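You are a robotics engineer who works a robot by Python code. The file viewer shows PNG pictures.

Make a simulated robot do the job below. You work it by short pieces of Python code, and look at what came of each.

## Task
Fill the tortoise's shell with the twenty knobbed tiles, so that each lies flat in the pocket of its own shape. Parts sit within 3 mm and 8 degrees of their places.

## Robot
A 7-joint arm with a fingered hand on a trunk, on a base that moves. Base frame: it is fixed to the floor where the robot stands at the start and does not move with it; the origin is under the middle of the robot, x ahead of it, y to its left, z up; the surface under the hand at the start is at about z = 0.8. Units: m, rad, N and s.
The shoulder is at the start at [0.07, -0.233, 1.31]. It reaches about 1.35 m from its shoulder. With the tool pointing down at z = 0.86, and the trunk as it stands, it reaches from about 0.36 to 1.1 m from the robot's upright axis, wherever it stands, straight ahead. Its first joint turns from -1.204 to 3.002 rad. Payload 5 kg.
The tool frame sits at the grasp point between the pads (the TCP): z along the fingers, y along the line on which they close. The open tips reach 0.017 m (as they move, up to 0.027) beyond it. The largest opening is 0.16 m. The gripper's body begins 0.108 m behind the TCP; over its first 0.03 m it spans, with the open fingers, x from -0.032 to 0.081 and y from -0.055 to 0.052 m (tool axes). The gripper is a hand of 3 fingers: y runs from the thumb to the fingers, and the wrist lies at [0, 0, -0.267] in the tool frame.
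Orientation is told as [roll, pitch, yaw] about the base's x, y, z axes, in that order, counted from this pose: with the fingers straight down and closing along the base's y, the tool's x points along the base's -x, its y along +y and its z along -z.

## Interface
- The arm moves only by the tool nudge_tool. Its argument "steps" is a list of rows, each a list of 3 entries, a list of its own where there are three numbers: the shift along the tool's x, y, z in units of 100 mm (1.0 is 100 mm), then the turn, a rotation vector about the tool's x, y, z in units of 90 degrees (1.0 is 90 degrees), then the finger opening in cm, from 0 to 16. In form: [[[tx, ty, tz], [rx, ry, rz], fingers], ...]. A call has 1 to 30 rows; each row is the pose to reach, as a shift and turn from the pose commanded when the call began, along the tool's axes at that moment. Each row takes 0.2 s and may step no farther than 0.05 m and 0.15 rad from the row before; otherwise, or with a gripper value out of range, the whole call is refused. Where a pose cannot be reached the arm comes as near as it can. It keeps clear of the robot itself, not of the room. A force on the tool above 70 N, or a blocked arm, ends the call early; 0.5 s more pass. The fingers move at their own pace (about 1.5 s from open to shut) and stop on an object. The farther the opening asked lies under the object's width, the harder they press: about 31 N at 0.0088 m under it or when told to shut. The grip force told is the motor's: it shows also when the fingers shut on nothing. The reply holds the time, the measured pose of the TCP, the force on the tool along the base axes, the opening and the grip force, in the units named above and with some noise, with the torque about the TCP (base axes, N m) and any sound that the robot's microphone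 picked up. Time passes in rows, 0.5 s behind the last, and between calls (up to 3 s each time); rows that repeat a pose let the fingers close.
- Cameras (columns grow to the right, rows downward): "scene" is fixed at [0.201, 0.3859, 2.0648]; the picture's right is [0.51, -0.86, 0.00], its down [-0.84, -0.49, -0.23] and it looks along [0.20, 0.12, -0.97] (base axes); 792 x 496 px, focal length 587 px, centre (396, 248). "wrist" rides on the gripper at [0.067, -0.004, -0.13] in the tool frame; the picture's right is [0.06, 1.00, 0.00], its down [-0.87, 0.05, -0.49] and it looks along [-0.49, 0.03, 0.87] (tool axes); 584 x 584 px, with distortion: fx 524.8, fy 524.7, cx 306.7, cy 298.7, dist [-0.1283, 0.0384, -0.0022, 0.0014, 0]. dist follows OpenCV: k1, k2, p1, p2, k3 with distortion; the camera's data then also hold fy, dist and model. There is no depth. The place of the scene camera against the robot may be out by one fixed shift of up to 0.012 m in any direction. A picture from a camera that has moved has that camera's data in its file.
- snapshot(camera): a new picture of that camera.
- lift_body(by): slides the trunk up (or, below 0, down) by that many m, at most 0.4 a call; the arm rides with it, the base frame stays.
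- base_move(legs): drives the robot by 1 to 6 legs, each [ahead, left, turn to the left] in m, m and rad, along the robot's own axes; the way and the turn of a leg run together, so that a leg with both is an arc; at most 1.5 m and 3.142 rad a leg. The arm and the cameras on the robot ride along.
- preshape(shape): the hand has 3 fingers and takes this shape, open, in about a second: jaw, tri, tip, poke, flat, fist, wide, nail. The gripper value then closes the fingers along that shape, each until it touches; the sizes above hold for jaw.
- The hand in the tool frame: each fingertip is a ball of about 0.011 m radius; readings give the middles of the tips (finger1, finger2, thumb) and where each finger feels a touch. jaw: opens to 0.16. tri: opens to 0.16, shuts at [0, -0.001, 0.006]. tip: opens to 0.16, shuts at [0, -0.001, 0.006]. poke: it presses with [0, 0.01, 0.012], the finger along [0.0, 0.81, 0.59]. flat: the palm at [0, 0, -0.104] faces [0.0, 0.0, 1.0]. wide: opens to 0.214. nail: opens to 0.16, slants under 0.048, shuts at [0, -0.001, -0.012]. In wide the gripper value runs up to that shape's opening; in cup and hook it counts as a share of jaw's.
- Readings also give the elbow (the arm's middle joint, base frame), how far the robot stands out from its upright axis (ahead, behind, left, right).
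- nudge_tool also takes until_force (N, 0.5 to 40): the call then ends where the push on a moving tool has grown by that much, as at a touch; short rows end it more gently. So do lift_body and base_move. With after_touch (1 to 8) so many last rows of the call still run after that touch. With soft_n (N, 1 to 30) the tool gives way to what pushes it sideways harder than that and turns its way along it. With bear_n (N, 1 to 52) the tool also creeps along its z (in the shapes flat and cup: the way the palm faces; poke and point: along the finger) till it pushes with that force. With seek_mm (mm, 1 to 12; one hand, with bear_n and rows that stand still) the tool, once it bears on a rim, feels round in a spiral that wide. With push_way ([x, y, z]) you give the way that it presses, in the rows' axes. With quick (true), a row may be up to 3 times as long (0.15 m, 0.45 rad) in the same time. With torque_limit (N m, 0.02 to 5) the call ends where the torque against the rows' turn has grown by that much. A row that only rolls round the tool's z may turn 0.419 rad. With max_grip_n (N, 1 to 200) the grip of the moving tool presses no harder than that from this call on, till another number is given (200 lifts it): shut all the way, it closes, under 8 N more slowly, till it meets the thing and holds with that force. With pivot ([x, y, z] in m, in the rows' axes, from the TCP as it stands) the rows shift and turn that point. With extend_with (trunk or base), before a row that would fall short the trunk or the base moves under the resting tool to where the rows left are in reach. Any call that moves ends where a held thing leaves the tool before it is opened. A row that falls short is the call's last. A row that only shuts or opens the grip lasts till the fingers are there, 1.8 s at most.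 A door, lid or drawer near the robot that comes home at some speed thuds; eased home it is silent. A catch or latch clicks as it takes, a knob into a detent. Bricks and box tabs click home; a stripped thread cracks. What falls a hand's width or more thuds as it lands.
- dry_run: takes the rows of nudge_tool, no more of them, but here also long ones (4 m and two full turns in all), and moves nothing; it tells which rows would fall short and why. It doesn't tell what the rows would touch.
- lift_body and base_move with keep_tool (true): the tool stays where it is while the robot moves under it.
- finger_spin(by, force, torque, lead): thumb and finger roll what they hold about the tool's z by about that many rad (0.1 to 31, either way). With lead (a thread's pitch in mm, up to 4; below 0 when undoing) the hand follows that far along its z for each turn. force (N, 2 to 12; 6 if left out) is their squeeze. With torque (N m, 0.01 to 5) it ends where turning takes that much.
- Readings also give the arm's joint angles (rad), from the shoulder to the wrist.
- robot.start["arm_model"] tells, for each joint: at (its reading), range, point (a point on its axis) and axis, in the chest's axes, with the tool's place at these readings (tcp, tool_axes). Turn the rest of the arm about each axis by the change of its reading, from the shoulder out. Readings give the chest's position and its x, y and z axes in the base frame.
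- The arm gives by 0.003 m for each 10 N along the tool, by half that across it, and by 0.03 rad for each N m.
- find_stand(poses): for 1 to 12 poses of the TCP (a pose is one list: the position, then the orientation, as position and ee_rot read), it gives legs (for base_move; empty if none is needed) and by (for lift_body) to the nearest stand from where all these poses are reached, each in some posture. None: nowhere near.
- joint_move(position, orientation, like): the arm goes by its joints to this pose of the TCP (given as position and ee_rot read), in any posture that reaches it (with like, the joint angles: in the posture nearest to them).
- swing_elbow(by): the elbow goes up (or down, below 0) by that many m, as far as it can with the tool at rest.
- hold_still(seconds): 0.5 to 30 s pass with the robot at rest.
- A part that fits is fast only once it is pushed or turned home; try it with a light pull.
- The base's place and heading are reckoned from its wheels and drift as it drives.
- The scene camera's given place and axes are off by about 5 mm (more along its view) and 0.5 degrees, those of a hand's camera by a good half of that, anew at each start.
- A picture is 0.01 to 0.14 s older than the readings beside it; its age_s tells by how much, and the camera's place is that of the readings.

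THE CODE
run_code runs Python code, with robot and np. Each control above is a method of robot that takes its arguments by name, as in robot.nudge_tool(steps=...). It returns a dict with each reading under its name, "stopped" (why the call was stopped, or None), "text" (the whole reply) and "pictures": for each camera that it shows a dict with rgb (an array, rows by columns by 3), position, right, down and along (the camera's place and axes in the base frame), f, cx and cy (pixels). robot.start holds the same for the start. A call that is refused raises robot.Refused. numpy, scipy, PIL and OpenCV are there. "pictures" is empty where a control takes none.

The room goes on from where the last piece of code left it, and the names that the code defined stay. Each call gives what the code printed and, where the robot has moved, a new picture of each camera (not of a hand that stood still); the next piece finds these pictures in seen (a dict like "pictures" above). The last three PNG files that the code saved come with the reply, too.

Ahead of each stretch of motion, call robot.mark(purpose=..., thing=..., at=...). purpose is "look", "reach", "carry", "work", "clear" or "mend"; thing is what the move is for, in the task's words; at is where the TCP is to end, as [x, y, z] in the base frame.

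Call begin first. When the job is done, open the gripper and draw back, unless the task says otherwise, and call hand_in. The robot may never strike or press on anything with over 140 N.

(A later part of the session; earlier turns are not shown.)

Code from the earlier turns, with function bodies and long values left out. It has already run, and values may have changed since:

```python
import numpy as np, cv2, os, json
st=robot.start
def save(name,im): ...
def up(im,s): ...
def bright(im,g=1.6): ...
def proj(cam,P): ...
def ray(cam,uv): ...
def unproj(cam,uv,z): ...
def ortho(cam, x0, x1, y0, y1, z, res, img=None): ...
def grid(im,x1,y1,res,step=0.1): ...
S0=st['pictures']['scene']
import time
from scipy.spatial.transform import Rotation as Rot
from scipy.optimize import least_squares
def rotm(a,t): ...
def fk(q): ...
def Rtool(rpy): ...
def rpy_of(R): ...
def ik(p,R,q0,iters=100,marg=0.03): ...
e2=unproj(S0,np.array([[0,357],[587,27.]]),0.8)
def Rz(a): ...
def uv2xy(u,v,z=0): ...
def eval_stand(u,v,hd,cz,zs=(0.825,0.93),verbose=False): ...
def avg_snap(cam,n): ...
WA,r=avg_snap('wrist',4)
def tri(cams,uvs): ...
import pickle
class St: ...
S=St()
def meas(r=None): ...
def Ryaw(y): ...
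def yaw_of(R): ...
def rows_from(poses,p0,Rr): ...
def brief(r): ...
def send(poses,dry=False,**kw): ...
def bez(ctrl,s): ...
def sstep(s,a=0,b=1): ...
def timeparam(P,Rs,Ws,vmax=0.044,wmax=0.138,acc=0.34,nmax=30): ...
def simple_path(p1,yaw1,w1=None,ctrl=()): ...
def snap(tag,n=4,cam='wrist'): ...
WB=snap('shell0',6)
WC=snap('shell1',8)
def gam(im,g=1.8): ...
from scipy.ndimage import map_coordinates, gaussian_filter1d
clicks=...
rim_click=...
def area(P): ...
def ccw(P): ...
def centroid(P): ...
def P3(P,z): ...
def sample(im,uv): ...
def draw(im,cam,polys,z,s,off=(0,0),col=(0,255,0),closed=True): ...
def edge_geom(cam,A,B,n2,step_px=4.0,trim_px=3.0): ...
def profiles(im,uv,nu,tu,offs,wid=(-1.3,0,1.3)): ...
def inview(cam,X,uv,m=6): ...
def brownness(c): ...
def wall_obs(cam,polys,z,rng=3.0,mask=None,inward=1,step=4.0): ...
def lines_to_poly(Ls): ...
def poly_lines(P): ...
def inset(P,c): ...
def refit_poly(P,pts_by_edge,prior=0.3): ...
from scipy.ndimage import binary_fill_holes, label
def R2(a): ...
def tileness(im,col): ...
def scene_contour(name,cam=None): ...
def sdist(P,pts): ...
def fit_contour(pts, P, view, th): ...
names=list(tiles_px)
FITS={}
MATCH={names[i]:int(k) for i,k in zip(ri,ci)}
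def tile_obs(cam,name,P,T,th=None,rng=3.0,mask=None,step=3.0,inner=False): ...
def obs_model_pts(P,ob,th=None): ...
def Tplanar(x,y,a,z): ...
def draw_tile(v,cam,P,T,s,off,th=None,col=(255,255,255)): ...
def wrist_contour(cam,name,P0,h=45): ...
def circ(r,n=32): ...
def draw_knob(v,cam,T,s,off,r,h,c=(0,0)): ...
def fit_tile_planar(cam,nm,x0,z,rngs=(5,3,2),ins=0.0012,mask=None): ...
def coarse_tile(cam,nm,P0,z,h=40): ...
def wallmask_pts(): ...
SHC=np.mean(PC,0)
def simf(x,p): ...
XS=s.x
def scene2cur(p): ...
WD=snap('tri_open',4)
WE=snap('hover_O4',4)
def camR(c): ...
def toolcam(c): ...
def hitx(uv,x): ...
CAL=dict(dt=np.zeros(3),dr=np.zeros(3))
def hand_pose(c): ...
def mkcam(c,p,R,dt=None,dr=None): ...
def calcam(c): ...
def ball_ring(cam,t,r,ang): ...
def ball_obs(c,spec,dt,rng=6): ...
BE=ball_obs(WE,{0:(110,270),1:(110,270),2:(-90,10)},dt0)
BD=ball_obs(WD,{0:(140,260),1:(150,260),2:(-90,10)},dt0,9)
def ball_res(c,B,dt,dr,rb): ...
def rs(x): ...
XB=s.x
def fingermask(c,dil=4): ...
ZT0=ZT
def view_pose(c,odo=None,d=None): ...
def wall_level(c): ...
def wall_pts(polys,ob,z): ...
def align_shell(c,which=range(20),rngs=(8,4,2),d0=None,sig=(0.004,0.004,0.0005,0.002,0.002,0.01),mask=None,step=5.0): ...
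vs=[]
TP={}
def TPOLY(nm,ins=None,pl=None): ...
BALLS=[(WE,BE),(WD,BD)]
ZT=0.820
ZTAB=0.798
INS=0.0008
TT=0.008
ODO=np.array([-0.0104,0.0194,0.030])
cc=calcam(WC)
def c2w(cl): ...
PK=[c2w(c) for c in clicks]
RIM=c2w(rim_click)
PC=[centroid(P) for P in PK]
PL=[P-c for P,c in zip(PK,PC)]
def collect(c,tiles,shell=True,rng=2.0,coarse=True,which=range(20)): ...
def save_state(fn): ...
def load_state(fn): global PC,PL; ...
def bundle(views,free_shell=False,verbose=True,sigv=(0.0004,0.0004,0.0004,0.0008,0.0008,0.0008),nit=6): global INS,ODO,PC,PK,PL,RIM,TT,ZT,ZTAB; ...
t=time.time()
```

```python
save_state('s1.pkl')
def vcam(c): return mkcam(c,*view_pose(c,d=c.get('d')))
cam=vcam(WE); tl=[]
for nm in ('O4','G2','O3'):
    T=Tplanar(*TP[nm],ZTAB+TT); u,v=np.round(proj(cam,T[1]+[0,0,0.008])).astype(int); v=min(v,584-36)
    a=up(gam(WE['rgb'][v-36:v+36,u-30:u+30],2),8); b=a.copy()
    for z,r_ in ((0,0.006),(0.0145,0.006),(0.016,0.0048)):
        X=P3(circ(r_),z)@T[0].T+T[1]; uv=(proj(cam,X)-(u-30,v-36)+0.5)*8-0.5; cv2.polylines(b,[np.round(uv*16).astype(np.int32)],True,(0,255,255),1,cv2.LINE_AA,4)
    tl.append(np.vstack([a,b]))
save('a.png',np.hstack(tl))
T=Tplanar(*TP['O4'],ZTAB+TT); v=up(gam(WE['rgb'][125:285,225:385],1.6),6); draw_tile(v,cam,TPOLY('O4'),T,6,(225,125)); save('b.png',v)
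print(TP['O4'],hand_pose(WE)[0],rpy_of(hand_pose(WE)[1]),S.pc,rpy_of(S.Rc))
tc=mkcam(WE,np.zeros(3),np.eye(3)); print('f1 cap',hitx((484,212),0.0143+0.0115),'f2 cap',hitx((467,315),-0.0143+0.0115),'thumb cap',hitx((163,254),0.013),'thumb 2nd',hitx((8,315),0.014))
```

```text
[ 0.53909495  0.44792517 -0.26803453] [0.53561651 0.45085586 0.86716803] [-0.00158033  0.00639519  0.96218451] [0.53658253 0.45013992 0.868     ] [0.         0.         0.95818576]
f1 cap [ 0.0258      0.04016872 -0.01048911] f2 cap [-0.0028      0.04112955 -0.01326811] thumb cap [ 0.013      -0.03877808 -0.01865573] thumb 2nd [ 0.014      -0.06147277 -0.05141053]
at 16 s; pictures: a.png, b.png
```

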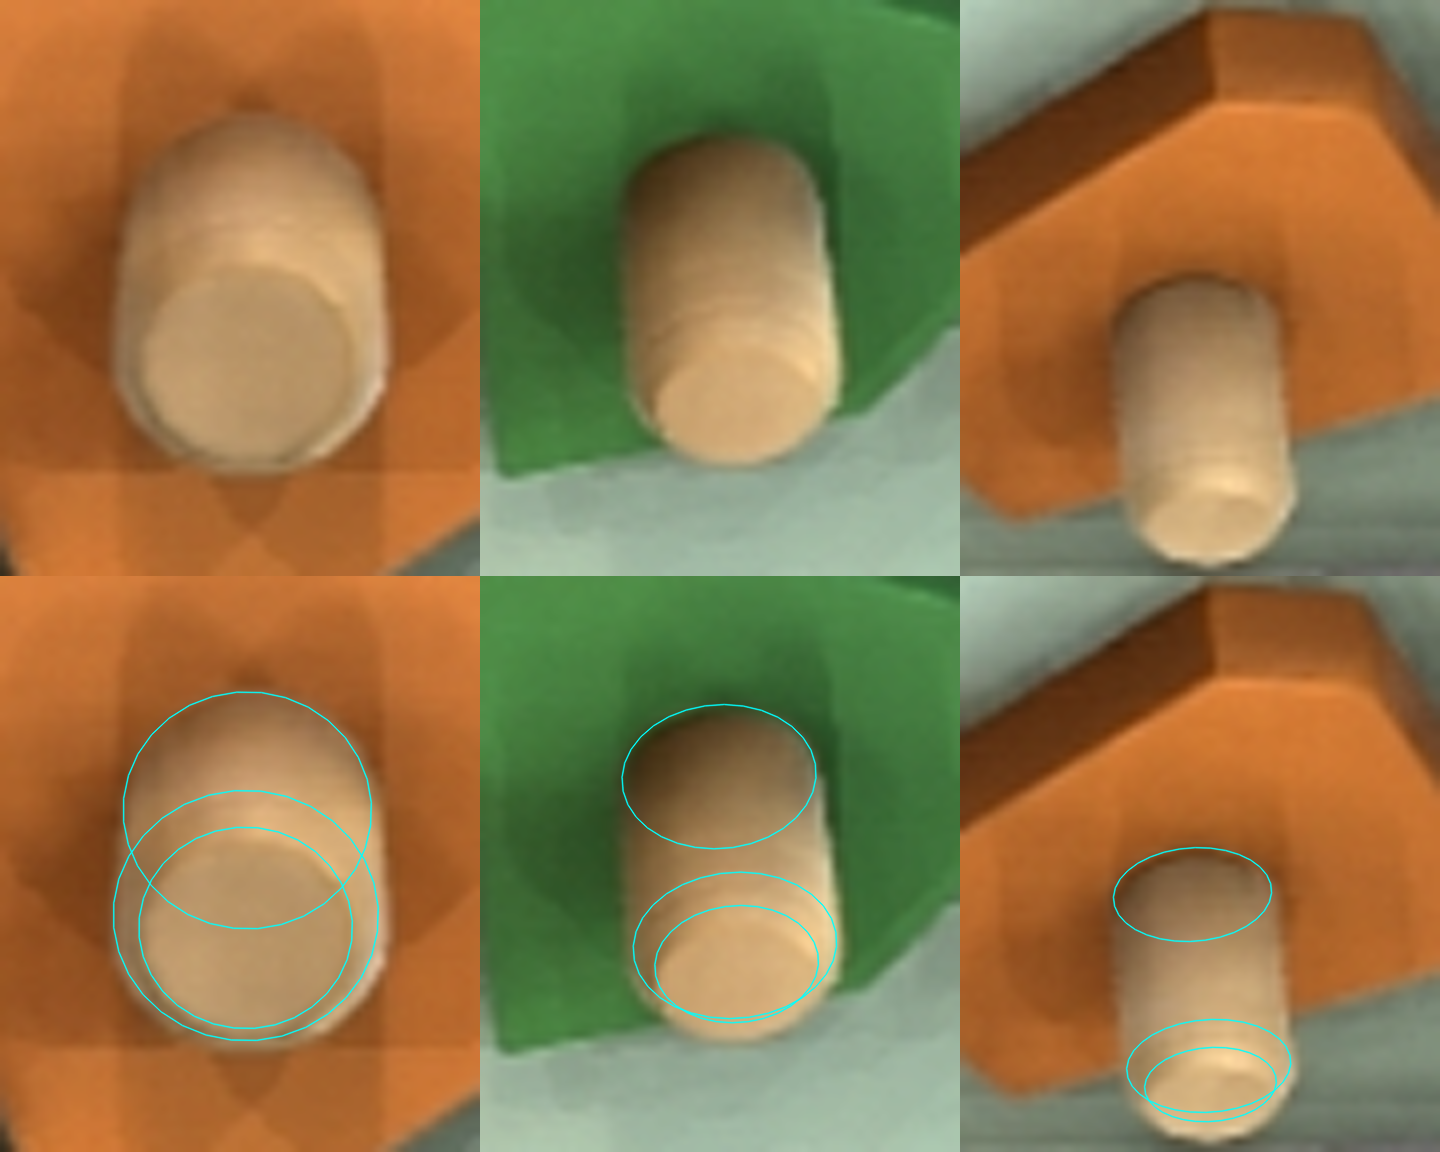

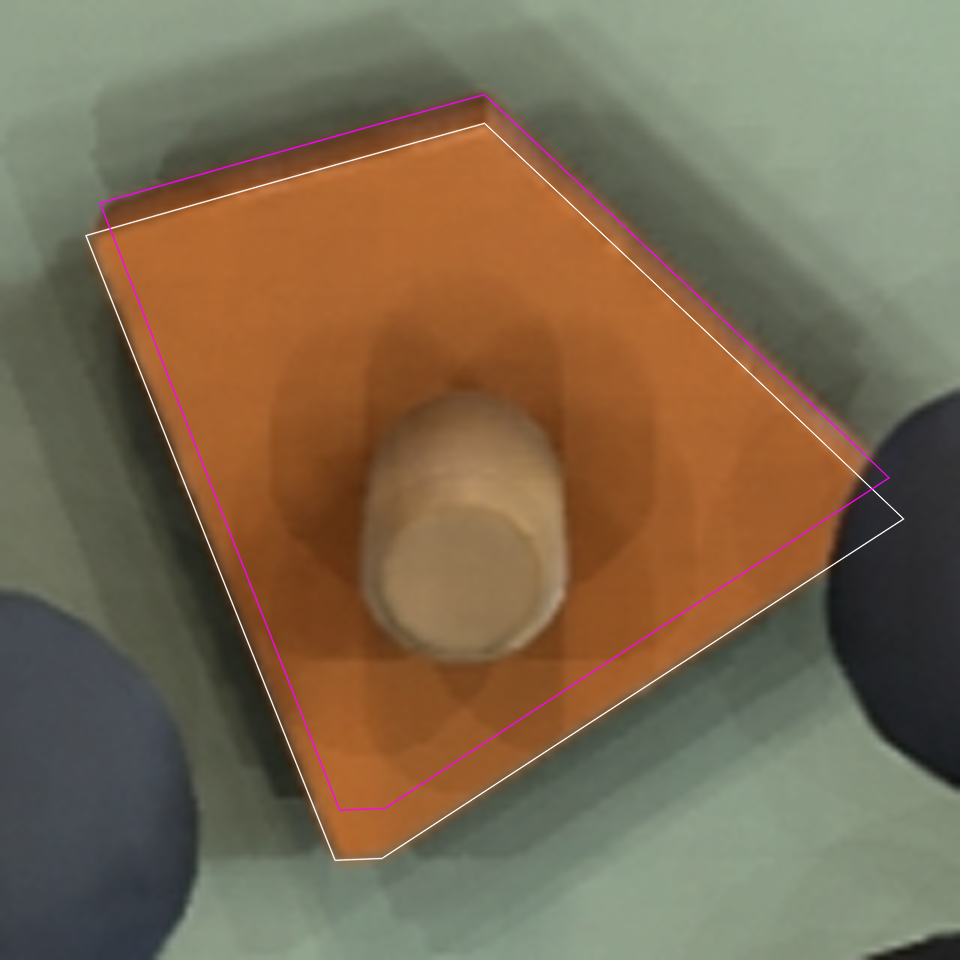

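```python
KR=0.0063; KH=0.018; GH=0.013   # knob radius, height, grip height over the tile top
known=['O2','T2','T3','O1','O3','O4','G2']
def fit_scene_map():
    global SMAP
    A=np.array([FITS[n,MATCH[n]][1] for n in known]); B=np.array([TP[n][:2] for n in known])
    a,b=A.mean(0),B.mean(0); za=(A-a)@[1,1j]; zb=(B-b)@[1,1j]; k=(zb*za.conj()).sum()/(abs(za)**2).sum(); SMAP=(a,b,k)
    print('scene map',abs(k),np.angle(k),'res mm',(abs(zb-k*za)*1000).round(1))
    for n in names:
        if n not in known and n!='Y1': f=FITS[n,MATCH[n]]; TP[n]=np.r_[s2c(f[1]),f[2]+np.angle(k)]
def s2c(p):
    a,b,k=SMAP; z=((np.asarray(p)[...,:2]-a)@[1,1j])*k; return np.stack([z.real,z.imag],-1)+b
fit_scene_map()
# back edge of the table in the present frame
be=s2c(e2); bw=unproj(vcam(WC),np.array([[110,500.],[540,515.]]),ZTAB)[:,:2]; d=be[1]-be[0]; TH=np.arctan2(d[1],d[0]); print(np.degrees(TH),np.degrees(np.arctan2(*(bw[0]-bw[1])[::-1])))
EU=np.array([np.cos(TH),np.sin(TH),0]); EV=np.array([-np.sin(TH),np.cos(TH),0]); HD=TH+np.pi/2; print('edge v',be@EV[:2],bw@EV[:2])
VW=min((be@EV[:2]).min(),(bw@EV[:2]).min()); UW=(be@EU[:2]).max()+0.015
def cl(pts,x0,y0,z=0.815): return ccw(s2c(unproj(S0,(np.array(pts,float)+.5)/4-.5+[x0,y0],z)))
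BR=[cl(p,230,130) for p in [[(442,251),(481,282),(452,326),(403,294)],[(389,560),(485,488),(520,535),(427,607)],[(300,603),(350,575),(378,625),(330,660)],[(360,660),(410,632),(440,680),(393,712)],[(460,650),(510,615),(541,660),(493,697)],[(622,797),(672,765),(705,818),(655,853)],[(473,898),(570,827),(605,873),(507,946)],[(10,785),(70,755),(96,803),(42,840)]]]
BR+=[cl(p,0,250) for p in [[(675,445),(735,413),(765,467),(708,502)],[(572,512),(630,473),(661,521),(608,561)],[(838,492),(945,420),(982,470),(873,545)],[(918,555),(978,525),(1003,578),(945,610)],[(945,680),(1003,648),(1030,703),(973,733)],[(735,825),(903,720),(930,770),(762,876)],[(393,383),(597,772),(240,985),(0,607)]]]
BR+=[cl(p,400,10) for p in [[(812,730),(853,686),(896,718),(853,768)],[(768,262),(807,233),(906,352),(866,383)],[(712,140),(762,102),(818,180),(772,220)]]]
pb=s2c(unproj(S0,np.array([[340,240.],[170,339.]]),0.80)); pt=s2c(unproj(S0,np.array([[298,154.],[81,274.]]),1.069))
print('poster',pb@EU[:2],pb@EV[:2],pt@EU[:2],pt@EV[:2]); POST=dict(u0=min((pb@EU[:2]).min(),(pt@EU[:2]).min()),u1=max((pb@EU[:2]).max(),(pt@EU[:2]).max()),v0=(pb@EV[:2]).min(),v1=(pt@EV[:2]).min(),h=0.27)
def sph(n=60):
    i=np.arange(n)+.5; ph=np.arccos(1-2*i/n); th=np.pi*(1+5**.5)*i; return np.c_[np.cos(th)*np.sin(ph),np.sin(th)*np.sin(ph),np.cos(ph)]
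def caps(a,b,r,m=5,n=80): return np.concatenate([np.array(a)*(1-t)+np.array(b)*t+r*sph(n) for t in np.linspace(0,1,m)])
def cylx(c,r,h): return np.concatenate([np.c_[np.full(24,x),circ(r,24)]+c for x in np.linspace(-h,h,7)])
def box(lo,hi): return np.array(np.meshgrid(*[np.linspace(a,b,4) for a,b in zip(lo,hi)])).reshape(3,-1).T
YK=0.003; ZB=0.0055
def hand_cloud(w):  # tool frame, opening w in m
    yf=-0.002+0.0105+w/2+0.0005; yt=-0.002-0.011-w/2+0.0005; pts=[]
    for x in (0.0143,-0.0143):
        b=np.array([x,yf,ZB]); d=b+[0,0.019,-0.016]; k=d+[0,0.022,-0.030]
        pts+=[caps(b,d,0.011),cylx(d,0.0125,0.0115),caps(d,k,0.012),cylx(k,0.015,0.013),caps(k,[x,0.045,-0.11],0.014,4,30)]
    b=np.array([0,yt,ZB]); d=b+[0,-0.012,-0.022]; k=d+[0,-0.024,-0.033]
    pts+=[caps(b,d,0.0112),cylx(d,0.0135,0.013),caps(d,k,0.013),cylx(k,0.016,0.015),caps(k,[0,-0.04,-0.11],0.017,4,30)]
    pts+=[box([-0.035,-0.057,-0.167],[0.035,0.057,-0.104]),box([0.03,-0.022,-0.15],[0.083,0.015,-0.112])]
    return np.concatenate(pts)
def clear_low(X,knobs,bricks):
    c=1.
    for k in knobs:  # (x,y,ztop)
        dr=np.hypot(X[:,0]-k[0],X[:,1]-k[1])-KR; dz=X[:,2]-k[2]; c=min(c,np.where((dr>0)&(dz>0),np.hypot(dr,dz),np.maximum(dr,dz)).min())
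    for P in bricks:
        dr=sdist(P,X[:,:2])[0]; dz=X[:,2]-(ZTAB+0.025); c=min(c,np.where((dr>0)&(dz>0),np.hypot(dr,dz),np.maximum(dr,dz)).min())
    return c
def clear_high(X):
    u=X@EU; v=X@EV; z=X[:,2]-ZTAB; c=min((VW-v).min(),(UW-u).min())
    sl=(POST['v1']-POST['v0'])/POST['h']; dv=(POST['v0']+sl*z-v)/np.hypot(1,sl); du=np.maximum(POST['u0']-u,u-POST['u1'])
    return min(c,np.where((du>0)&(dv>0),np.hypot(du,dv),np.maximum(du,dv)).min())
PD=0.006
PSI=np.radians(np.arange(-180,180,5)); HC1=hand_cloud(0.016); HC2=hand_cloud(0.012); LO1=HC1[HC1[:,2]>-0.025]; LO2=HC2[HC2[:,2]>-0.025]
def place_cloud(HC,xy,ztop,psi): return (HC-[0,YK,ZB])@Ryaw(HD+psi).T+np.r_[xy,ztop+GH]
PICKC={}; 
for nm in names:
    near=[P for P in BR if sdist(P,TP[nm][None,:2])[0][0]<0.07]
    PICKC[nm]=np.array([(clear_low(place_cloud(LO1,TP[nm][:2],ZTAB+TT,a),[],near),clear_high(place_cloud(HC1,TP[nm][:2],ZTAB+TT,a))) for a in PSI])
    ok=(PICKC[nm][:,0]>0.006)&(PICKC[nm][:,1]>0.012); print(nm,MATCH[nm],'u %.3f v %.3f rot %4.0f'%(TP[nm][:2]@EU[:2],TP[nm][:2]@EV[:2],np.degrees(TP[nm][2])),''.join('#' if o else '.' for o in ok))
ZTT=ZT-PD+TT
PAIR=np.ones((20,20,len(PSI))); PLW=np.zeros((20,len(PSI)))
for k in range(20):
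    for i,a in enumerate(PSI):
        X=place_cloud(LO2,PC[k],ZTT,a); PLW[k,i]=clear_high(place_cloud(HC2,PC[k],ZTT,a))
        for j in range(20):
            if j!=k and np.linalg.norm(PC[j]-PC[k])<0.08: PAIR[k,j,i]=clear_low(X,[np.r_[PC[j],ZTT+KH]],[])
for k in range(20): print(k,'wall %.0f'%(PLW[k].min()*1000),''.join(str(int(np.clip(c*1000,0,9))) if c>0 else '.' for c in PAIR[k].min(0)))
```

```text
scene map 1.0023325667559286 0.028229235121636144 res mm [0.4 0.2 0.4 0.3 0.6 0.5 0.4]
-26.723913487314988 -26.63220279544434
edge v [0.91252405 0.91252405] [0.91422015 0.9136309 ]
poster [ 0.058059   -0.36253493] [0.76036515 0.75945714] [ 0.06083598 -0.36787221] [0.86791126 0.86824493]
T1 11 u 0.713 v 0.861 rot -159 ....................................#...................................
G1 16 u 0.624 v 0.822 rot   69 ......##########################################################........
O1 15 u 0.709 v 0.773 rot   62 ########################################################################
T2 9 u 0.629 v 0.695 rot  132 ########################################################################
Y1 13 u 0.720 v 0.657 rot  -72 ########################################################################
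O2 2 u 0.630 v 0.615 rot -120 ########################################################################
T3 19 u 0.725 v 0.557 rot  -62 ########################################################################
O3 17 u 0.264 v 0.862 rot  -86 ....................................#...................................
T4 5 u 0.192 v 0.822 rot    1 ......##########################################################........
G2 12 u 0.268 v 0.757 rot   24 ########################################################################
O4 6 u 0.280 v 0.643 rot  -15 ########################################################################
T5 3 u 0.253 v 0.541 rot  131 ########################################################################
Y2 1 u 0.154 v 0.584 rot  155 ########################################################################
Y3 4 u 0.033 v 0.588 rot  -96 ####.................................######..#.....................#####
G3 8 u -0.120 v 0.692 rot  176 ########################################################################
G4 10 u -0.094 v 0.614 rot   52 ########################################################################
G5 18 u -0.196 v 0.585 rot -143 ########################################################################
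O5 7 u -0.301 v 0.706 rot   59 #########.....................................................##########
G6 0 u -0.437 v 0.780 rot   61 .............###################..................####..................
Y4 14 u -0.414 v 0.602 rot  -69 ########################################################################
0 wall 226 ......00000000.....0011211000.......00000000.....02466433332224345797431
1 wall 238 00000000.....025531..........0..........01233468999999999753320.........
2 wall 215 ....035556898765310....................0245679999976531.................
3 wall 191 ...02456799741000222333321......12346899999999998765310.................
4 wall 144 ....00.........024555555555689999643310....012344100022233333220000.....
5 wall 85 4320..001222222100...256776656555566655568544554445430012345552000200244
6 wall 45 ..................01345777666799985420.........0222100...2555543210.....
7 wall 26 ..............01245789998654210.......................013310............
8 wall 25 ......024688655666654310..........................01242.......000000....
9 wall 50 6544443334444687642.......0000000......0122222100...001223333210.0002334
10 wall 95 998899998889741000122333332200003632346778887653211234555555432113799999
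11 wall 147 .......023553112345666654310......................023432100157899975320.
12 wall 195 656433200001232...000001220000...131......00000000.....02433224444566676
13 wall 185 .......000000............00000000......13311..00120...00011211000....230
14 wall 160 ...13678998876432......00000000.....02478875568866787420.....00000000...
15 wall 128 010.....000000000.....021110120.........00.........02......00000000.....
16 wall 90 ...000.........00022345555200000233321......000000000.....03566541......
17 wall 75 .0...0.020000...14443220003541.........000.........001222221000...25520.
18 wall 121 145778887642...00122220.......235764343356788876531.........000.........
19 wall 155 ..............0.........000................000000.......010.............
at 16 s; pictures: none, as the robot has not moved
```

```python
def chest(r=None):
    r=r or S.r; return np.array(r['chest position']),np.array(r['chest axes']).T
def ik_world(p,R,q0=None):
    c,A=chest(); return ik(A.T@(p-c),A.T@R,np.array(S.r['joint angles']) if q0 is None else q0)
J70={}
for nm in names:
    J70[nm]=ik_world(np.r_[TP[nm][:2],0.84],Ryaw(HD))[0][6]
J7P=[ik_world(np.r_[PC[k],0.84],Ryaw(HD))[0][6] for k in range(20)]
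print({k:round(v,2) for k,v in J70.items()},np.round(J7P,2))
PU=np.arange(-180,275,5)  # unwrapped place angle, deg
def pidx(a): return (np.round((np.asarray(a)+180)/5).astype(int))%72
OPT={}
for nm in names:
    k=MATCH[nm]; rot=np.degrees(TP[nm][2]); o=[]
    for rr in (rot,rot-360*np.sign(rot)):
        if abs(rr)>215: continue
        for pp in PU:
            pg=pp+rr
            if abs(J7P[k]-np.radians(pp))>2.75 or abs(J70[nm]-np.radians(pg))>2.75: continue
            lo,hi=PICKC[nm][pidx(pg)]
            if nm in('T1','O3'):
                if abs((pg+180)%360-180)>3: continue
            elif lo<0.006 or hi<0.02: continue
            if PLW[k,pidx(pp)]<0.03: continue
            o.append((pp,pg,abs(rr)*0.5+ (0.015-min(lo,0.015))*3000+(0.04-min(hi,0.04))*1000))
    OPT[nm]=np.array(o)
print({n:len(o) for n,o in OPT.items()})
def solve(order,placed0=(),psi0=-8.,ret=False,fix0=None):
    placed=list(placed0); prevp=np.array([psi0]); cost=np.zeros(1); back=[]; 
    for n_,nm in enumerate(order):
        k=MATCH[nm]; o=OPT[nm]; cl_=PAIR[k,placed].min(0)[pidx(o[:,0])] if placed else np.ones(len(o))
        own=o[:,2]+np.maximum(0,0.009-cl_)**2*8e6+0.04*abs(o[:,0])
        free=np.linalg.norm(TP[nm][:2]-SHC)/0.044*7.9*(0 if (n_==0 and fix0) else 1); d=abs(o[:,1][:,None]-prevp[None]); M=cost[None]+0.25*d+np.maximum(0,d-free)*0.75
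        b=M.argmin(1); cost=M[np.arange(len(o)),b]+own; back.append((b,cl_)); prevp=o[:,0]; placed.append(k)
    if not ret: return cost.min()
    i=cost.argmin(); out=[]
    for nm,(b,cl_) in zip(order[::-1],back[::-1]): out.append((nm,MATCH[nm],OPT[nm][i,1],OPT[nm][i,0],cl_[i])); i=b[i]
    return out[::-1]
import random
def anneal(rest,head,N=6000,seed=0,**kw):
    rnd=random.Random(seed); cur=list(rest); rnd.shuffle(cur); c=solve(head+cur,**kw); best=(c,cur[:])
    for i in range(N):
        T=120*(1-i/N)**2+1; n=cur[:]; a,b=rnd.randrange(len(n)),rnd.randrange(len(n))
        if rnd.random()<.5: n[a],n[b]=n[b],n[a]
        else: n.insert(b,n.pop(a))
        cn=solve(head+n,**kw)
        if cn<c or rnd.random()<np.exp((c-cn)/T): cur,c=n,cn
        if c<best[0]: best=(c,cur[:])
    return best
t=time.time(); bs=[anneal([n for n in names if n!='O4'],['O4'],7000,s,fix0=True) for s in range(3)]; print([b[0] for b in bs],time.time()-t)
ORDER=['O4']+min(bs)[1]; PLAN=solve(ORDER,ret=True,fix0=True)
for p_ in PLAN: print(p_[0],p_[1],'pick %.0f place %.0f clear %.1f'%(p_[2],p_[3],min(p_[4],.099)*1000))
```

```text
{'T1': np.float64(0.13), 'G1': np.float64(0.31), 'O1': np.float64(0.17), 'T2': np.float64(0.33), 'Y1': np.float64(0.14), 'O2': np.float64(0.32), 'T3': np.float64(0.09), 'O3': np.float64(0.9), 'T4': np.float64(1.06), 'G2': np.float64(1.01), 'O4': np.float64(1.1), 'T5': np.float64(1.27), 'Y2': np.float64(1.44), 'Y3': np.float64(1.66), 'G3': np.float64(1.63), 'G4': np.float64(1.76), 'G5': np.float64(1.89), 'O5': np.float64(1.67), 'G6': np.float64(1.47), 'Y4': np.float64(1.86)} [0.64 0.74 0.82 0.88 0.88 0.82 0.74 0.67 0.61 0.56 0.54 0.53 0.57 0.68
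 0.75 0.79 0.73 0.65 0.65 0.61]
{'T1': 1, 'G1': 22, 'O1': 44, 'T2': 34, 'Y1': 55, 'O2': 44, 'T3': 57, 'O3': 1, 'T4': 23, 'G2': 63, 'O4': 56, 'T5': 41, 'Y2': 54, 'Y3': 7, 'G3': 29, 'G4': 59, 'G5': 20, 'O5': 14, 'G6': 7, 'Y4': 37}
[np.float64(1291.0842697532348), np.float64(1332.9952310239519), np.float64(1271.347017485214)] 51.45677852630615
O4 6 pick -10 place 5 clear 99.0
T4 5 pick 1 place 0 clear 21.8
O3 17 pick -1 place 85 clear 45.7
O1 15 pick 87 place 25 clear 19.5
G5 18 pick 27 place 170 clear 19.1
Y2 1 pick 170 place 15 clear 99.0
Y3 4 pick 14 place 110 clear 12.5
T2 9 pick 102 place -30 clear 9.9
G6 0 pick -59 place -120 clear 11.5
O2 2 pick -110 place 10 clear 9.9
T1 11 pick 1 place 160 clear 16.8
O5 7 pick 194 place 135 clear 9.3
T5 3 pick 136 place 5 clear 9.0
G2 12 pick -1 place -25 clear 9.3
T3 19 pick -7 place 55 clear 7.4
G4 10 pick 77 place 25 clear 8.3
G1 16 pick 9 place -60 clear 5.9
Y1 13 pick -82 place -10 clear 7.1
Y4 14 pick -19 place 50 clear 8.6
G3 8 pick 56 place -120 clear 6.6
at 16 s; pictures: none, as the robot has not moved
```

```python
def rebase(c): S.pc,S.Rc=hand_pose(c)
def line_rows(p1,R1,w,fr,lead=1.0):
    """rows along a line, sideways part and turn done early"""
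    p0,R0_=S.pc,S.Rc; rv=Rot.from_matrix(R1@R0_.T).as_rotvec(); out=[]
    for f in fr:
        g=min(1,f*lead); p=np.r_[p0[:2]+(p1-p0)[:2]*g,p0[2]+(p1[2]-p0[2])*f]
        out.append((p,Rot.from_rotvec(rv*g).as_matrix()@R0_,w))
    return out
rebase(WE); x,e,n=fit_tile_planar(calcam(WE),'O4',TP['O4'],ZTAB+TT,ins=INS,mask=fingermask(WE)); print(x,e,n)
Rg=Ryaw(yaw_of(S.Rc)); pg=np.r_[x[:2],ZTAB+TT+GH]-Rg@np.array([0,YK,ZB]); print(pg,pg-S.pc)
robot.mark(purpose='reach',thing='orange knobbed tile',at=[float(a) for a in pg])
r=send(line_rows(pg,Rg,1.7,[0.15,0.42,0.7,0.9,1.0],2.2)); brief(r); print(r['fingertips'])
WF=snap('down_O4',4); print(hand_pose(WF)[0]-pg,rpy_of(hand_pose(WF)[1]))
def fit_tile6(cam,nm,T0,mask,rngs=(5,3,2),sig=(0.01,0.01,0.003,0.03,0.03,0.2),step=3.0):
    P=TPOLY(nm); sig=np.array(sig); x=np.zeros(6)
    def mk(x): return (Rot.from_rotvec(x[3:]).as_matrix()@T0[0],T0[1]+x[:3])
    for rg in rngs:
        ob=tile_obs(cam,nm,P,mk(x),rng=rg,mask=mask,step=step); M=obs_model_pts(P,ob)
        def rs(x):
            T=mk(x); return np.r_[((proj(cam,M@T[0].T+T[1])-ob[:,3:5])*ob[:,5:7]).sum(1),x/sig*1.5]
        s=least_squares(rs,x,loss='soft_l1',f_scale=0.5,x_scale=sig); x=s.x
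    return mk(x),x,np.median(abs(s.fun[:-6])),ob
def show_obs(v,ob,s,off,col=(255,0,0)):
    for o in ob: cv2.circle(v,tuple(np.round((o[3:5]-off+.5)*s-.5).astype(int)),2,col,-1)
cam=calcam(WF); T,xx,e,ob=fit_tile6(cam,'O4',Tplanar(*x,ZTAB+TT),fingermask(WF)); print((xx*1000).round(1),e,len(ob))
p,R=hand_pose(WF); print('tile in hand',(R.T@(T[1]-p)*1000).round(1))
v=up(gam(WF['rgb'][140:400,170:450],1.8),4); draw_tile(v,cam,TPOLY('O4'),T,4,(170,140)); show_obs(v,ob,4,(170,140)); save('a.png',v)
```

```text
[ 0.53928179  0.44811779 -0.26586338] 0.21715560146322238 122
[0.54174312 0.4464026  0.82562971] [ 0.00612661 -0.00445326 -0.04153831]
t 17.0 pos [0.5413 0.4471 0.8267] (u 0.2824 v 0.6428) rot [0.002, -0.001, 0.954] F [0.0, 0.0, 3.3] w 0.0183 gf 0.1 stop None
   q [1.782, 0.974, -2.161, 2.143, -1.157, -0.126, 1.239] elbow u,v,z [0.62 0.45 1.37] chest z 1.3127 cmd-meas mm [ 0.4 -0.7 -1.1]
[[0.0152, 0.018, 0.0062], [-0.0151, 0.0184, 0.0061], [0.0004, -0.0198, 0.004]]
[-0.00029698  0.00027981  0.00029613] [ 0.002668   -0.00170924  0.95209685]
[ -0.    0.2  -1.1  -1.4 -16.8  -6.7] 0.13425057159137166 68
tile in hand [-0.   2.7 19.9]
at 17 s; pictures: scene, wrist, a.png
```

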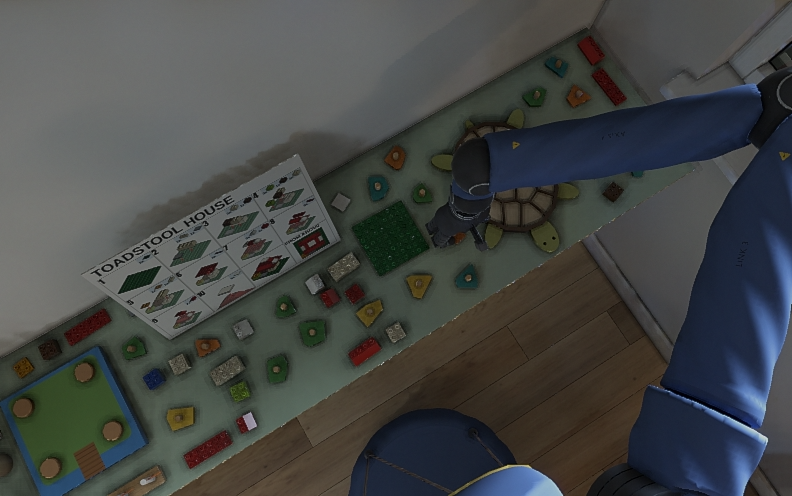

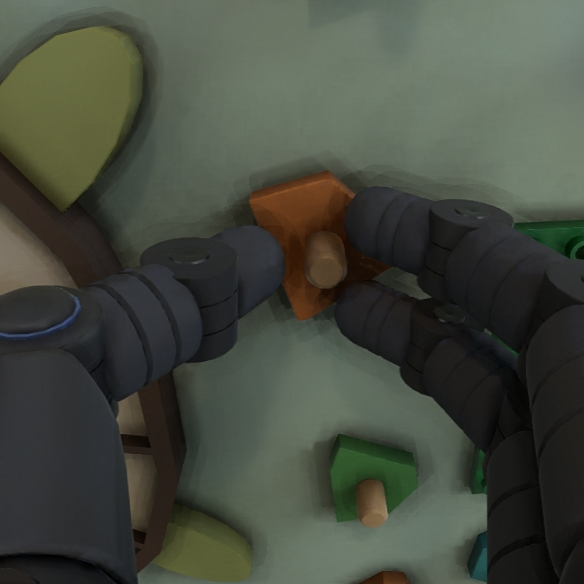

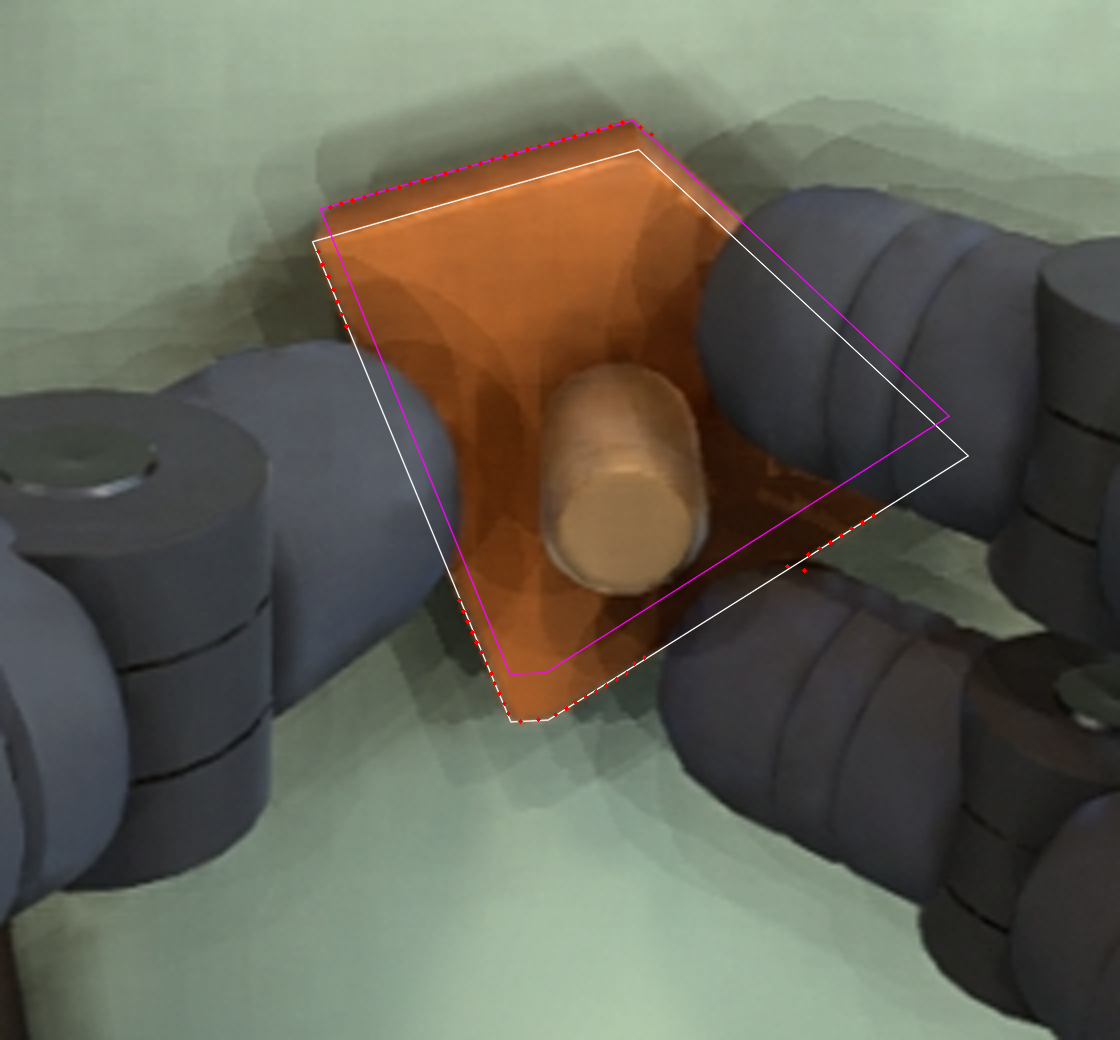

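```python
r=send([(S.pc,S.Rc,0.0)],max_grip_n=9); brief(r); print(r['text'])
WG=snap('grip_O4',4)
cam=calcam(WG); T,xx,e,ob=fit_tile6(cam,'O4',Tplanar(*x,ZTAB+TT),fingermask(WG)); print((xx*1000).round(1),e,len(ob))
p,R=hand_pose(WG); print('tile in hand',(R.T@(T[1]-p)*1000).round(1),p-pg,rpy_of(R))
v=up(gam(WG['rgb'][140:400,170:450],1.8),4); draw_tile(v,cam,TPOLY('O4'),T,4,(170,140)); show_obs(v,ob,4,(170,140)); save('a.png',v)
```

```text
t 18.1 pos [0.5415 0.4473 0.8266] (u 0.2825 v 0.6430) rot [0.006, -0.003, 0.954] F [0.7, -1.1, 1.7] w 0.0008 gf 9.1 stop None
   q [1.782, 0.976, -2.161, 2.143, -1.155, -0.124, 1.237] elbow u,v,z [0.62 0.45 1.36] chest z 1.3125 cmd-meas mm [ 0.2 -0.9 -1. ]
clock: 18.1
position: [0.5415, 0.4473, 0.8266]
ee_rot: [0.006, -0.003, 0.954]
wrist_force: [0.7, -1.1, 1.7]
mean force: [-0.59, 0.21, 4.32]
moment: [-0.01, -0.02, -0.05]
width: 0.0008
grasp_force: 9.1
shape: tri
fingertips: [[0.0152, 0.0087, 0.0064], [-0.0148, 0.0085, 0.0059], [0.0006, -0.0147, 0.0049]]
touch: [[0.0123, 0.0058, 0.0114], [-0.0062, 0.0055, 0.0059], [0.0075, -0.0159, 0.0187]]
joint angles: [1.782, 0.976, -2.161, 2.143, -1.155, -0.124, 1.237]
elbow: [0.7554, 0.1211, 1.3646]
joints allow a turn about the tool's z of: [1.745, -4.189]
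trunk travel left (down, up): [-0.701, 0.239]
robot x, y, heading: [-0.035, 0.082, 1.082]
stands out: [0.67, 0.28, 0.28, 0.782]
chest position: [-0.0274, 0.0852, 1.3125]
chest axes: [[0.4696, 0.8829, -0.0036], [-0.8829, 0.4696, 0.0046], [0.0058, 0.001, 1.0]]
[-0.3  0.8 -1.3 -2.4 -5.  -5.4] 0.1231768731853435 53
tile in hand [ 0.3  2.7 20.5] [-0.00032667  0.00110639  0.00073379] [ 0.00495023 -0.00211661  0.95242195]
at 18 s; pictures: scene, wrist, a.png
```

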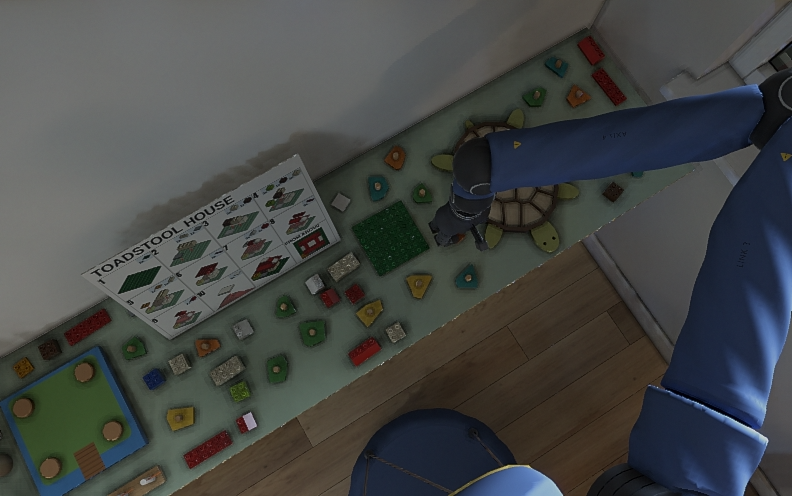

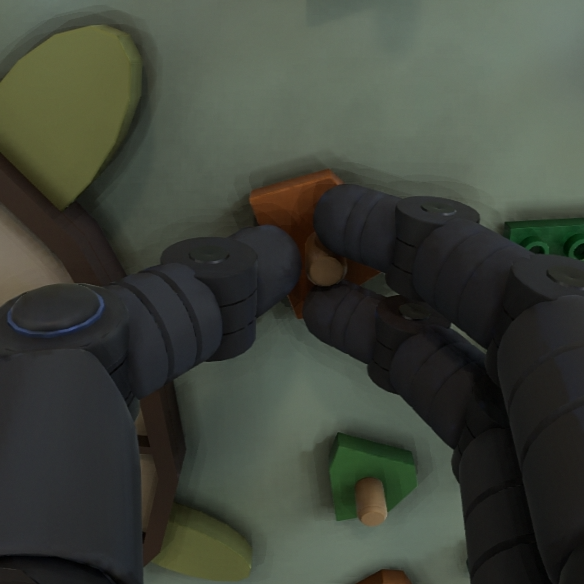

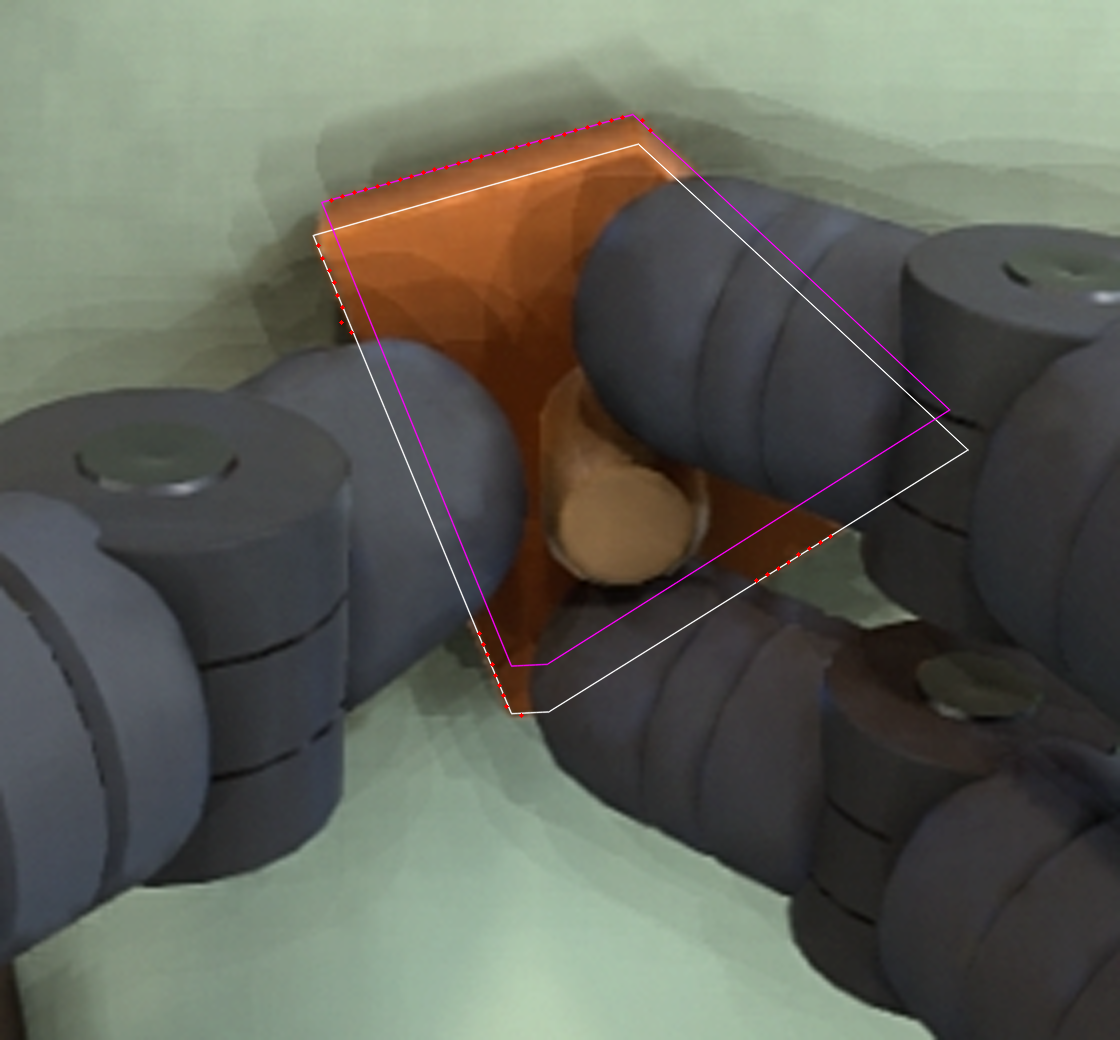

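```python
print(WF['r']['text'])
pk6=np.r_[PC[6],0.84]
robot.mark(purpose='carry',thing='orange knobbed tile',at=[float(a) for a in pk6])
rebase(WG)
r=send([(S.pc+[0,0,dz],S.Rc,0.0) for dz in (0.003,0.010,0.020,0.028,0.032)]); brief(r); print(r['text'])
WH=snap('lift_O4',4)
p0,R0g=hand_pose(WG); Th=(R0g.T@T[0],R0g.T@(T[1]-p0))
tc=mkcam(WH,np.zeros(3),np.eye(3)); Th2,xx,e,ob=fit_tile6(tc,'O4',Th,fingermask(WH),rngs=(8,5,3,2),sig=(0.01,0.01,0.003,0.1,0.1,0.2)); print((xx*1000).round(1),e,len(ob),Th2[1],Th2[0][:,2])
v=up(gam(WH['rgb'][140:400,170:450],1.8),4); draw_tile(v,tc,TPOLY('O4'),Th2,4,(170,140)); show_obs(v,ob,4,(170,140)); save('a.png',v)
```

```text
clock: 17.0
position: [0.5413, 0.4471, 0.8267]
ee_rot: [0.002, -0.001, 0.954]
wrist_force: [0.0, 0.0, 3.3]
moment: [0.0, 0.0, 0.04]
width: 0.0183
grasp_force: 0.1
shape: tri
fingertips: [[0.0152, 0.018, 0.0062], [-0.0151, 0.0184, 0.0061], [0.0004, -0.0198, 0.004]]
touch: [[0.0113, 0.0159, 0.0185], [-0.0105, 0.0152, 0.0179], -]
joint angles: [1.782, 0.974, -2.161, 2.143, -1.157, -0.126, 1.239]
elbow: [0.7575, 0.1248, 1.366]
joints allow a turn about the tool's z of: [1.745, -4.189]
trunk travel left (down, up): [-0.701, 0.239]
robot x, y, heading: [-0.035, 0.082, 1.082]
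stands out: [0.671, 0.28, 0.28, 0.781]
chest position: [-0.0274, 0.0853, 1.3127]
chest axes: [[0.4698, 0.8828, -0.0037], [-0.8828, 0.4698, 0.0046], [0.0058, 0.0011, 1.0]]
t 19.6 pos [0.5411 0.4469 0.8571] (u 0.2823 v 0.6425) rot [0.004, -0.005, 0.954] F [0.5, -0.1, 0.2] w 0.0001 gf 6.2 stop None
   q [1.822, 0.988, -2.133, 2.168, -1.201, -0.086, 1.255] elbow u,v,z [0.63 0.44 1.38] chest z 1.3125 cmd-meas mm [0.3 0.6 1.3]
clock: 19.6
position: [0.5411, 0.4469, 0.8571]
ee_rot: [0.004, -0.005, 0.954]
wrist_force: [0.5, -0.1, 0.2]
moment: [0.01, 0.01, 0.0]
width: 0.0001
grasp_force: 6.2
shape: tri
fingertips: [[0.0141, 0.0069, 0.0046], [-0.015, 0.006, 0.0049], [0.0003, -0.0081, 0.0032]]
touch: [[0.0062, 0.0081, 0.0028], [-0.006, 0.0074, 0.0031], [-0.0014, 0.0012, 0.003]]
joint angles: [1.822, 0.988, -2.133, 2.168, -1.201, -0.086, 1.255]
elbow: [0.759, 0.1159, 1.3787]
joints allow a turn about the tool's z of: [1.745, -4.189]
trunk travel left (down, up): [-0.701, 0.239]
robot x, y, heading: [-0.035, 0.082, 1.082]
stands out: [0.666, 0.28, 0.28, 0.785]
chest position: [-0.0271, 0.0854, 1.3125]
chest axes: [[0.4696, 0.8829, -0.0038], [-0.8829, 0.4696, 0.0048], [0.006, 0.0011, 1.0]]
[-2.700e+00  5.000e-01 -1.000e-01 -4.200e+00  8.000e-01  1.038e+02] 0.043081653100045414 22 [-0.00240796  0.00318661  0.02046005] [-0.00283157  0.00600348 -0.99997797]
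at 20 s; pictures: scene, wrist, a.png
```

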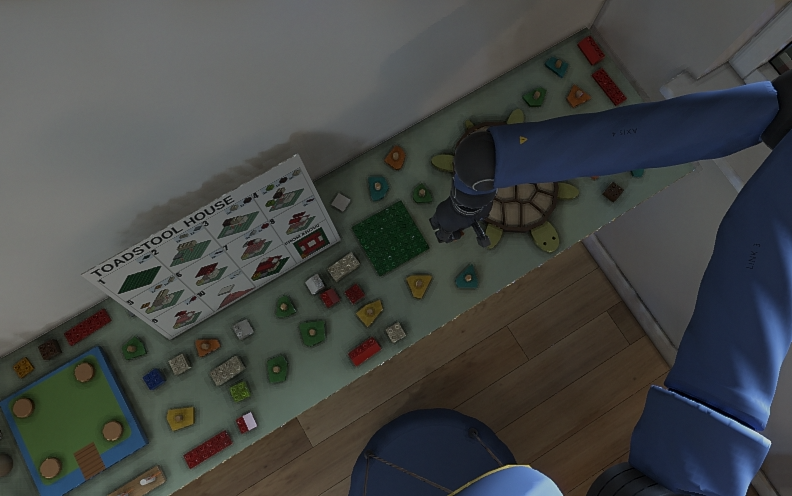

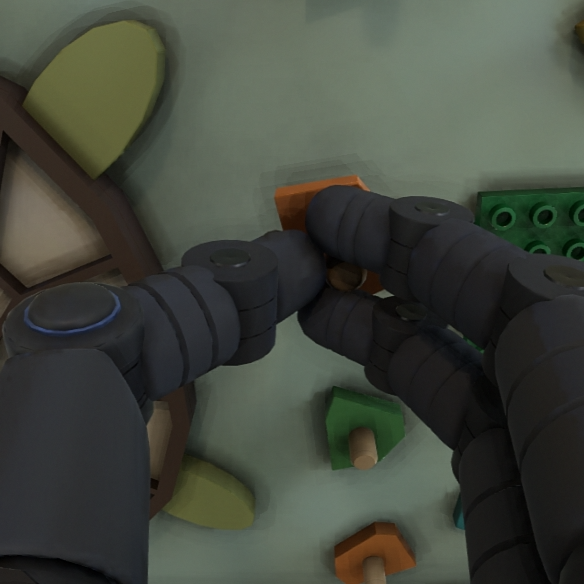

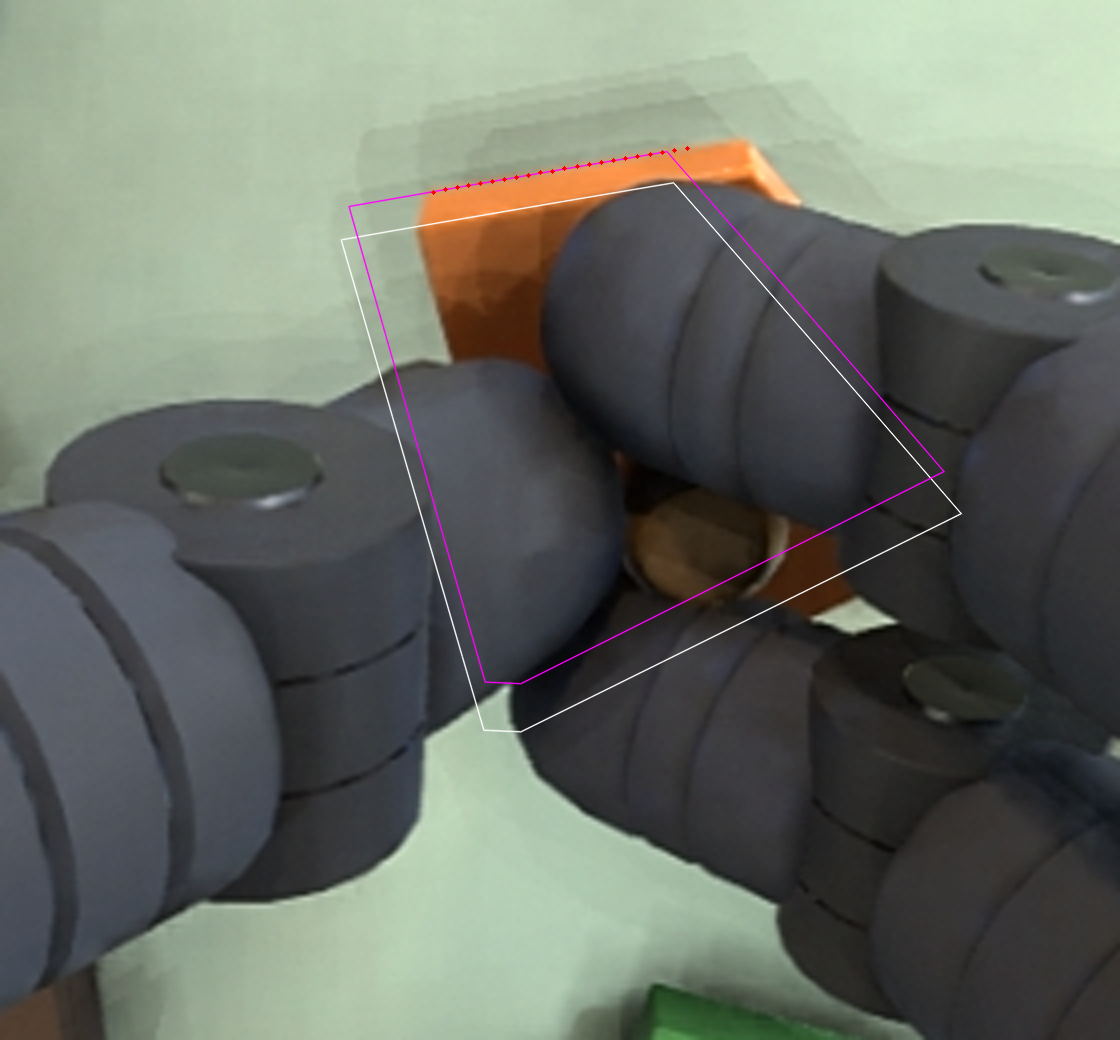

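```python
T0=(Th2[0],np.array([-0.0005,0.0077,0.0205]))
WH2=snap('lift_O4b',8); m=fingermask(WH2,3)
for sz in (0.003,0.0005):
    Th3,xx,e,ob=fit_tile6(tc,'O4',T0,m,rngs=(10,8,5,3,2),sig=(0.01,0.01,sz,0.1,0.1,0.2),step=2); print((xx*1000).round(1),e,len(ob),Th3[1],Th3[0][:,2],np.bincount(ob[:,0].astype(int)))
    if sz==0.003: Tk=Th3
g=np.clip(255*(WH2['rgb'][160:340,255:415]/255.)**0.55*1.15,0,255).astype(np.uint8)
v=up(g,7); v2=v.copy(); draw_tile(v,tc,TPOLY('O4'),Tk,7,(255,160)); show_obs(v,ob,7,(255,160))
for z,r_ in ((0.015,0.0063),(0.018,0.0047)):
    X=P3(circ(r_),z)@Tk[0].T+Tk[1]; uv=(proj(tc,X)-(255,160)+0.5)*7-0.5; cv2.polylines(v,[np.round(uv*16).astype(np.int32)],True,(0,255,255),1,cv2.LINE_AA,4)
save('a.png',v)
cam=calcam(WF); T,xx,e,ob=fit_tile6(cam,'O4',Tplanar(*x,ZTAB+TT),fingermask(WF),sig=(0.01,0.01,0.003,0.002,0.002,0.2)); print(xx*1000)
v=up(np.clip(255*(WF['rgb'][160:340,235:395]/255.)**0.55*1.15,0,255).astype(np.uint8),7); draw_tile(v,cam,TPOLY('O4'),T,7,(235,160))
for z,r_ in ((0,0.0063),(0.015,0.0063),(0.018,0.0047)):
    X=P3(circ(r_),z)@T[0].T+T[1]; uv=(proj(cam,X)-(235,160)+0.5)*7-0.5; cv2.polylines(v,[np.round(uv*16).astype(np.int32)],True,(0,255,255),1,cv2.LINE_AA,4)
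save('b.png',v)
```

```text
[ -0.    1.2  -1.8 -28.6  16.1  -7. ] 0.0646671714435042 63 [-0.00051957  0.00893456  0.01873988] [-0.01897188 -0.02248052 -0.99956725] [15  0  7  2 39]
[ -0.5   1.   -0.1 -81.9 -22.3 -17.5] 0.059142917498639355 62 [-0.00100587  0.00874492  0.02044239] [ 0.01883032 -0.07599222 -0.99693059] [15  0  7  2 38]
[ 0.02898854  0.17482185 -1.03322849  0.04796381 -0.16206692 -4.24423247]
at 20 s; pictures: a.png, b.png
```

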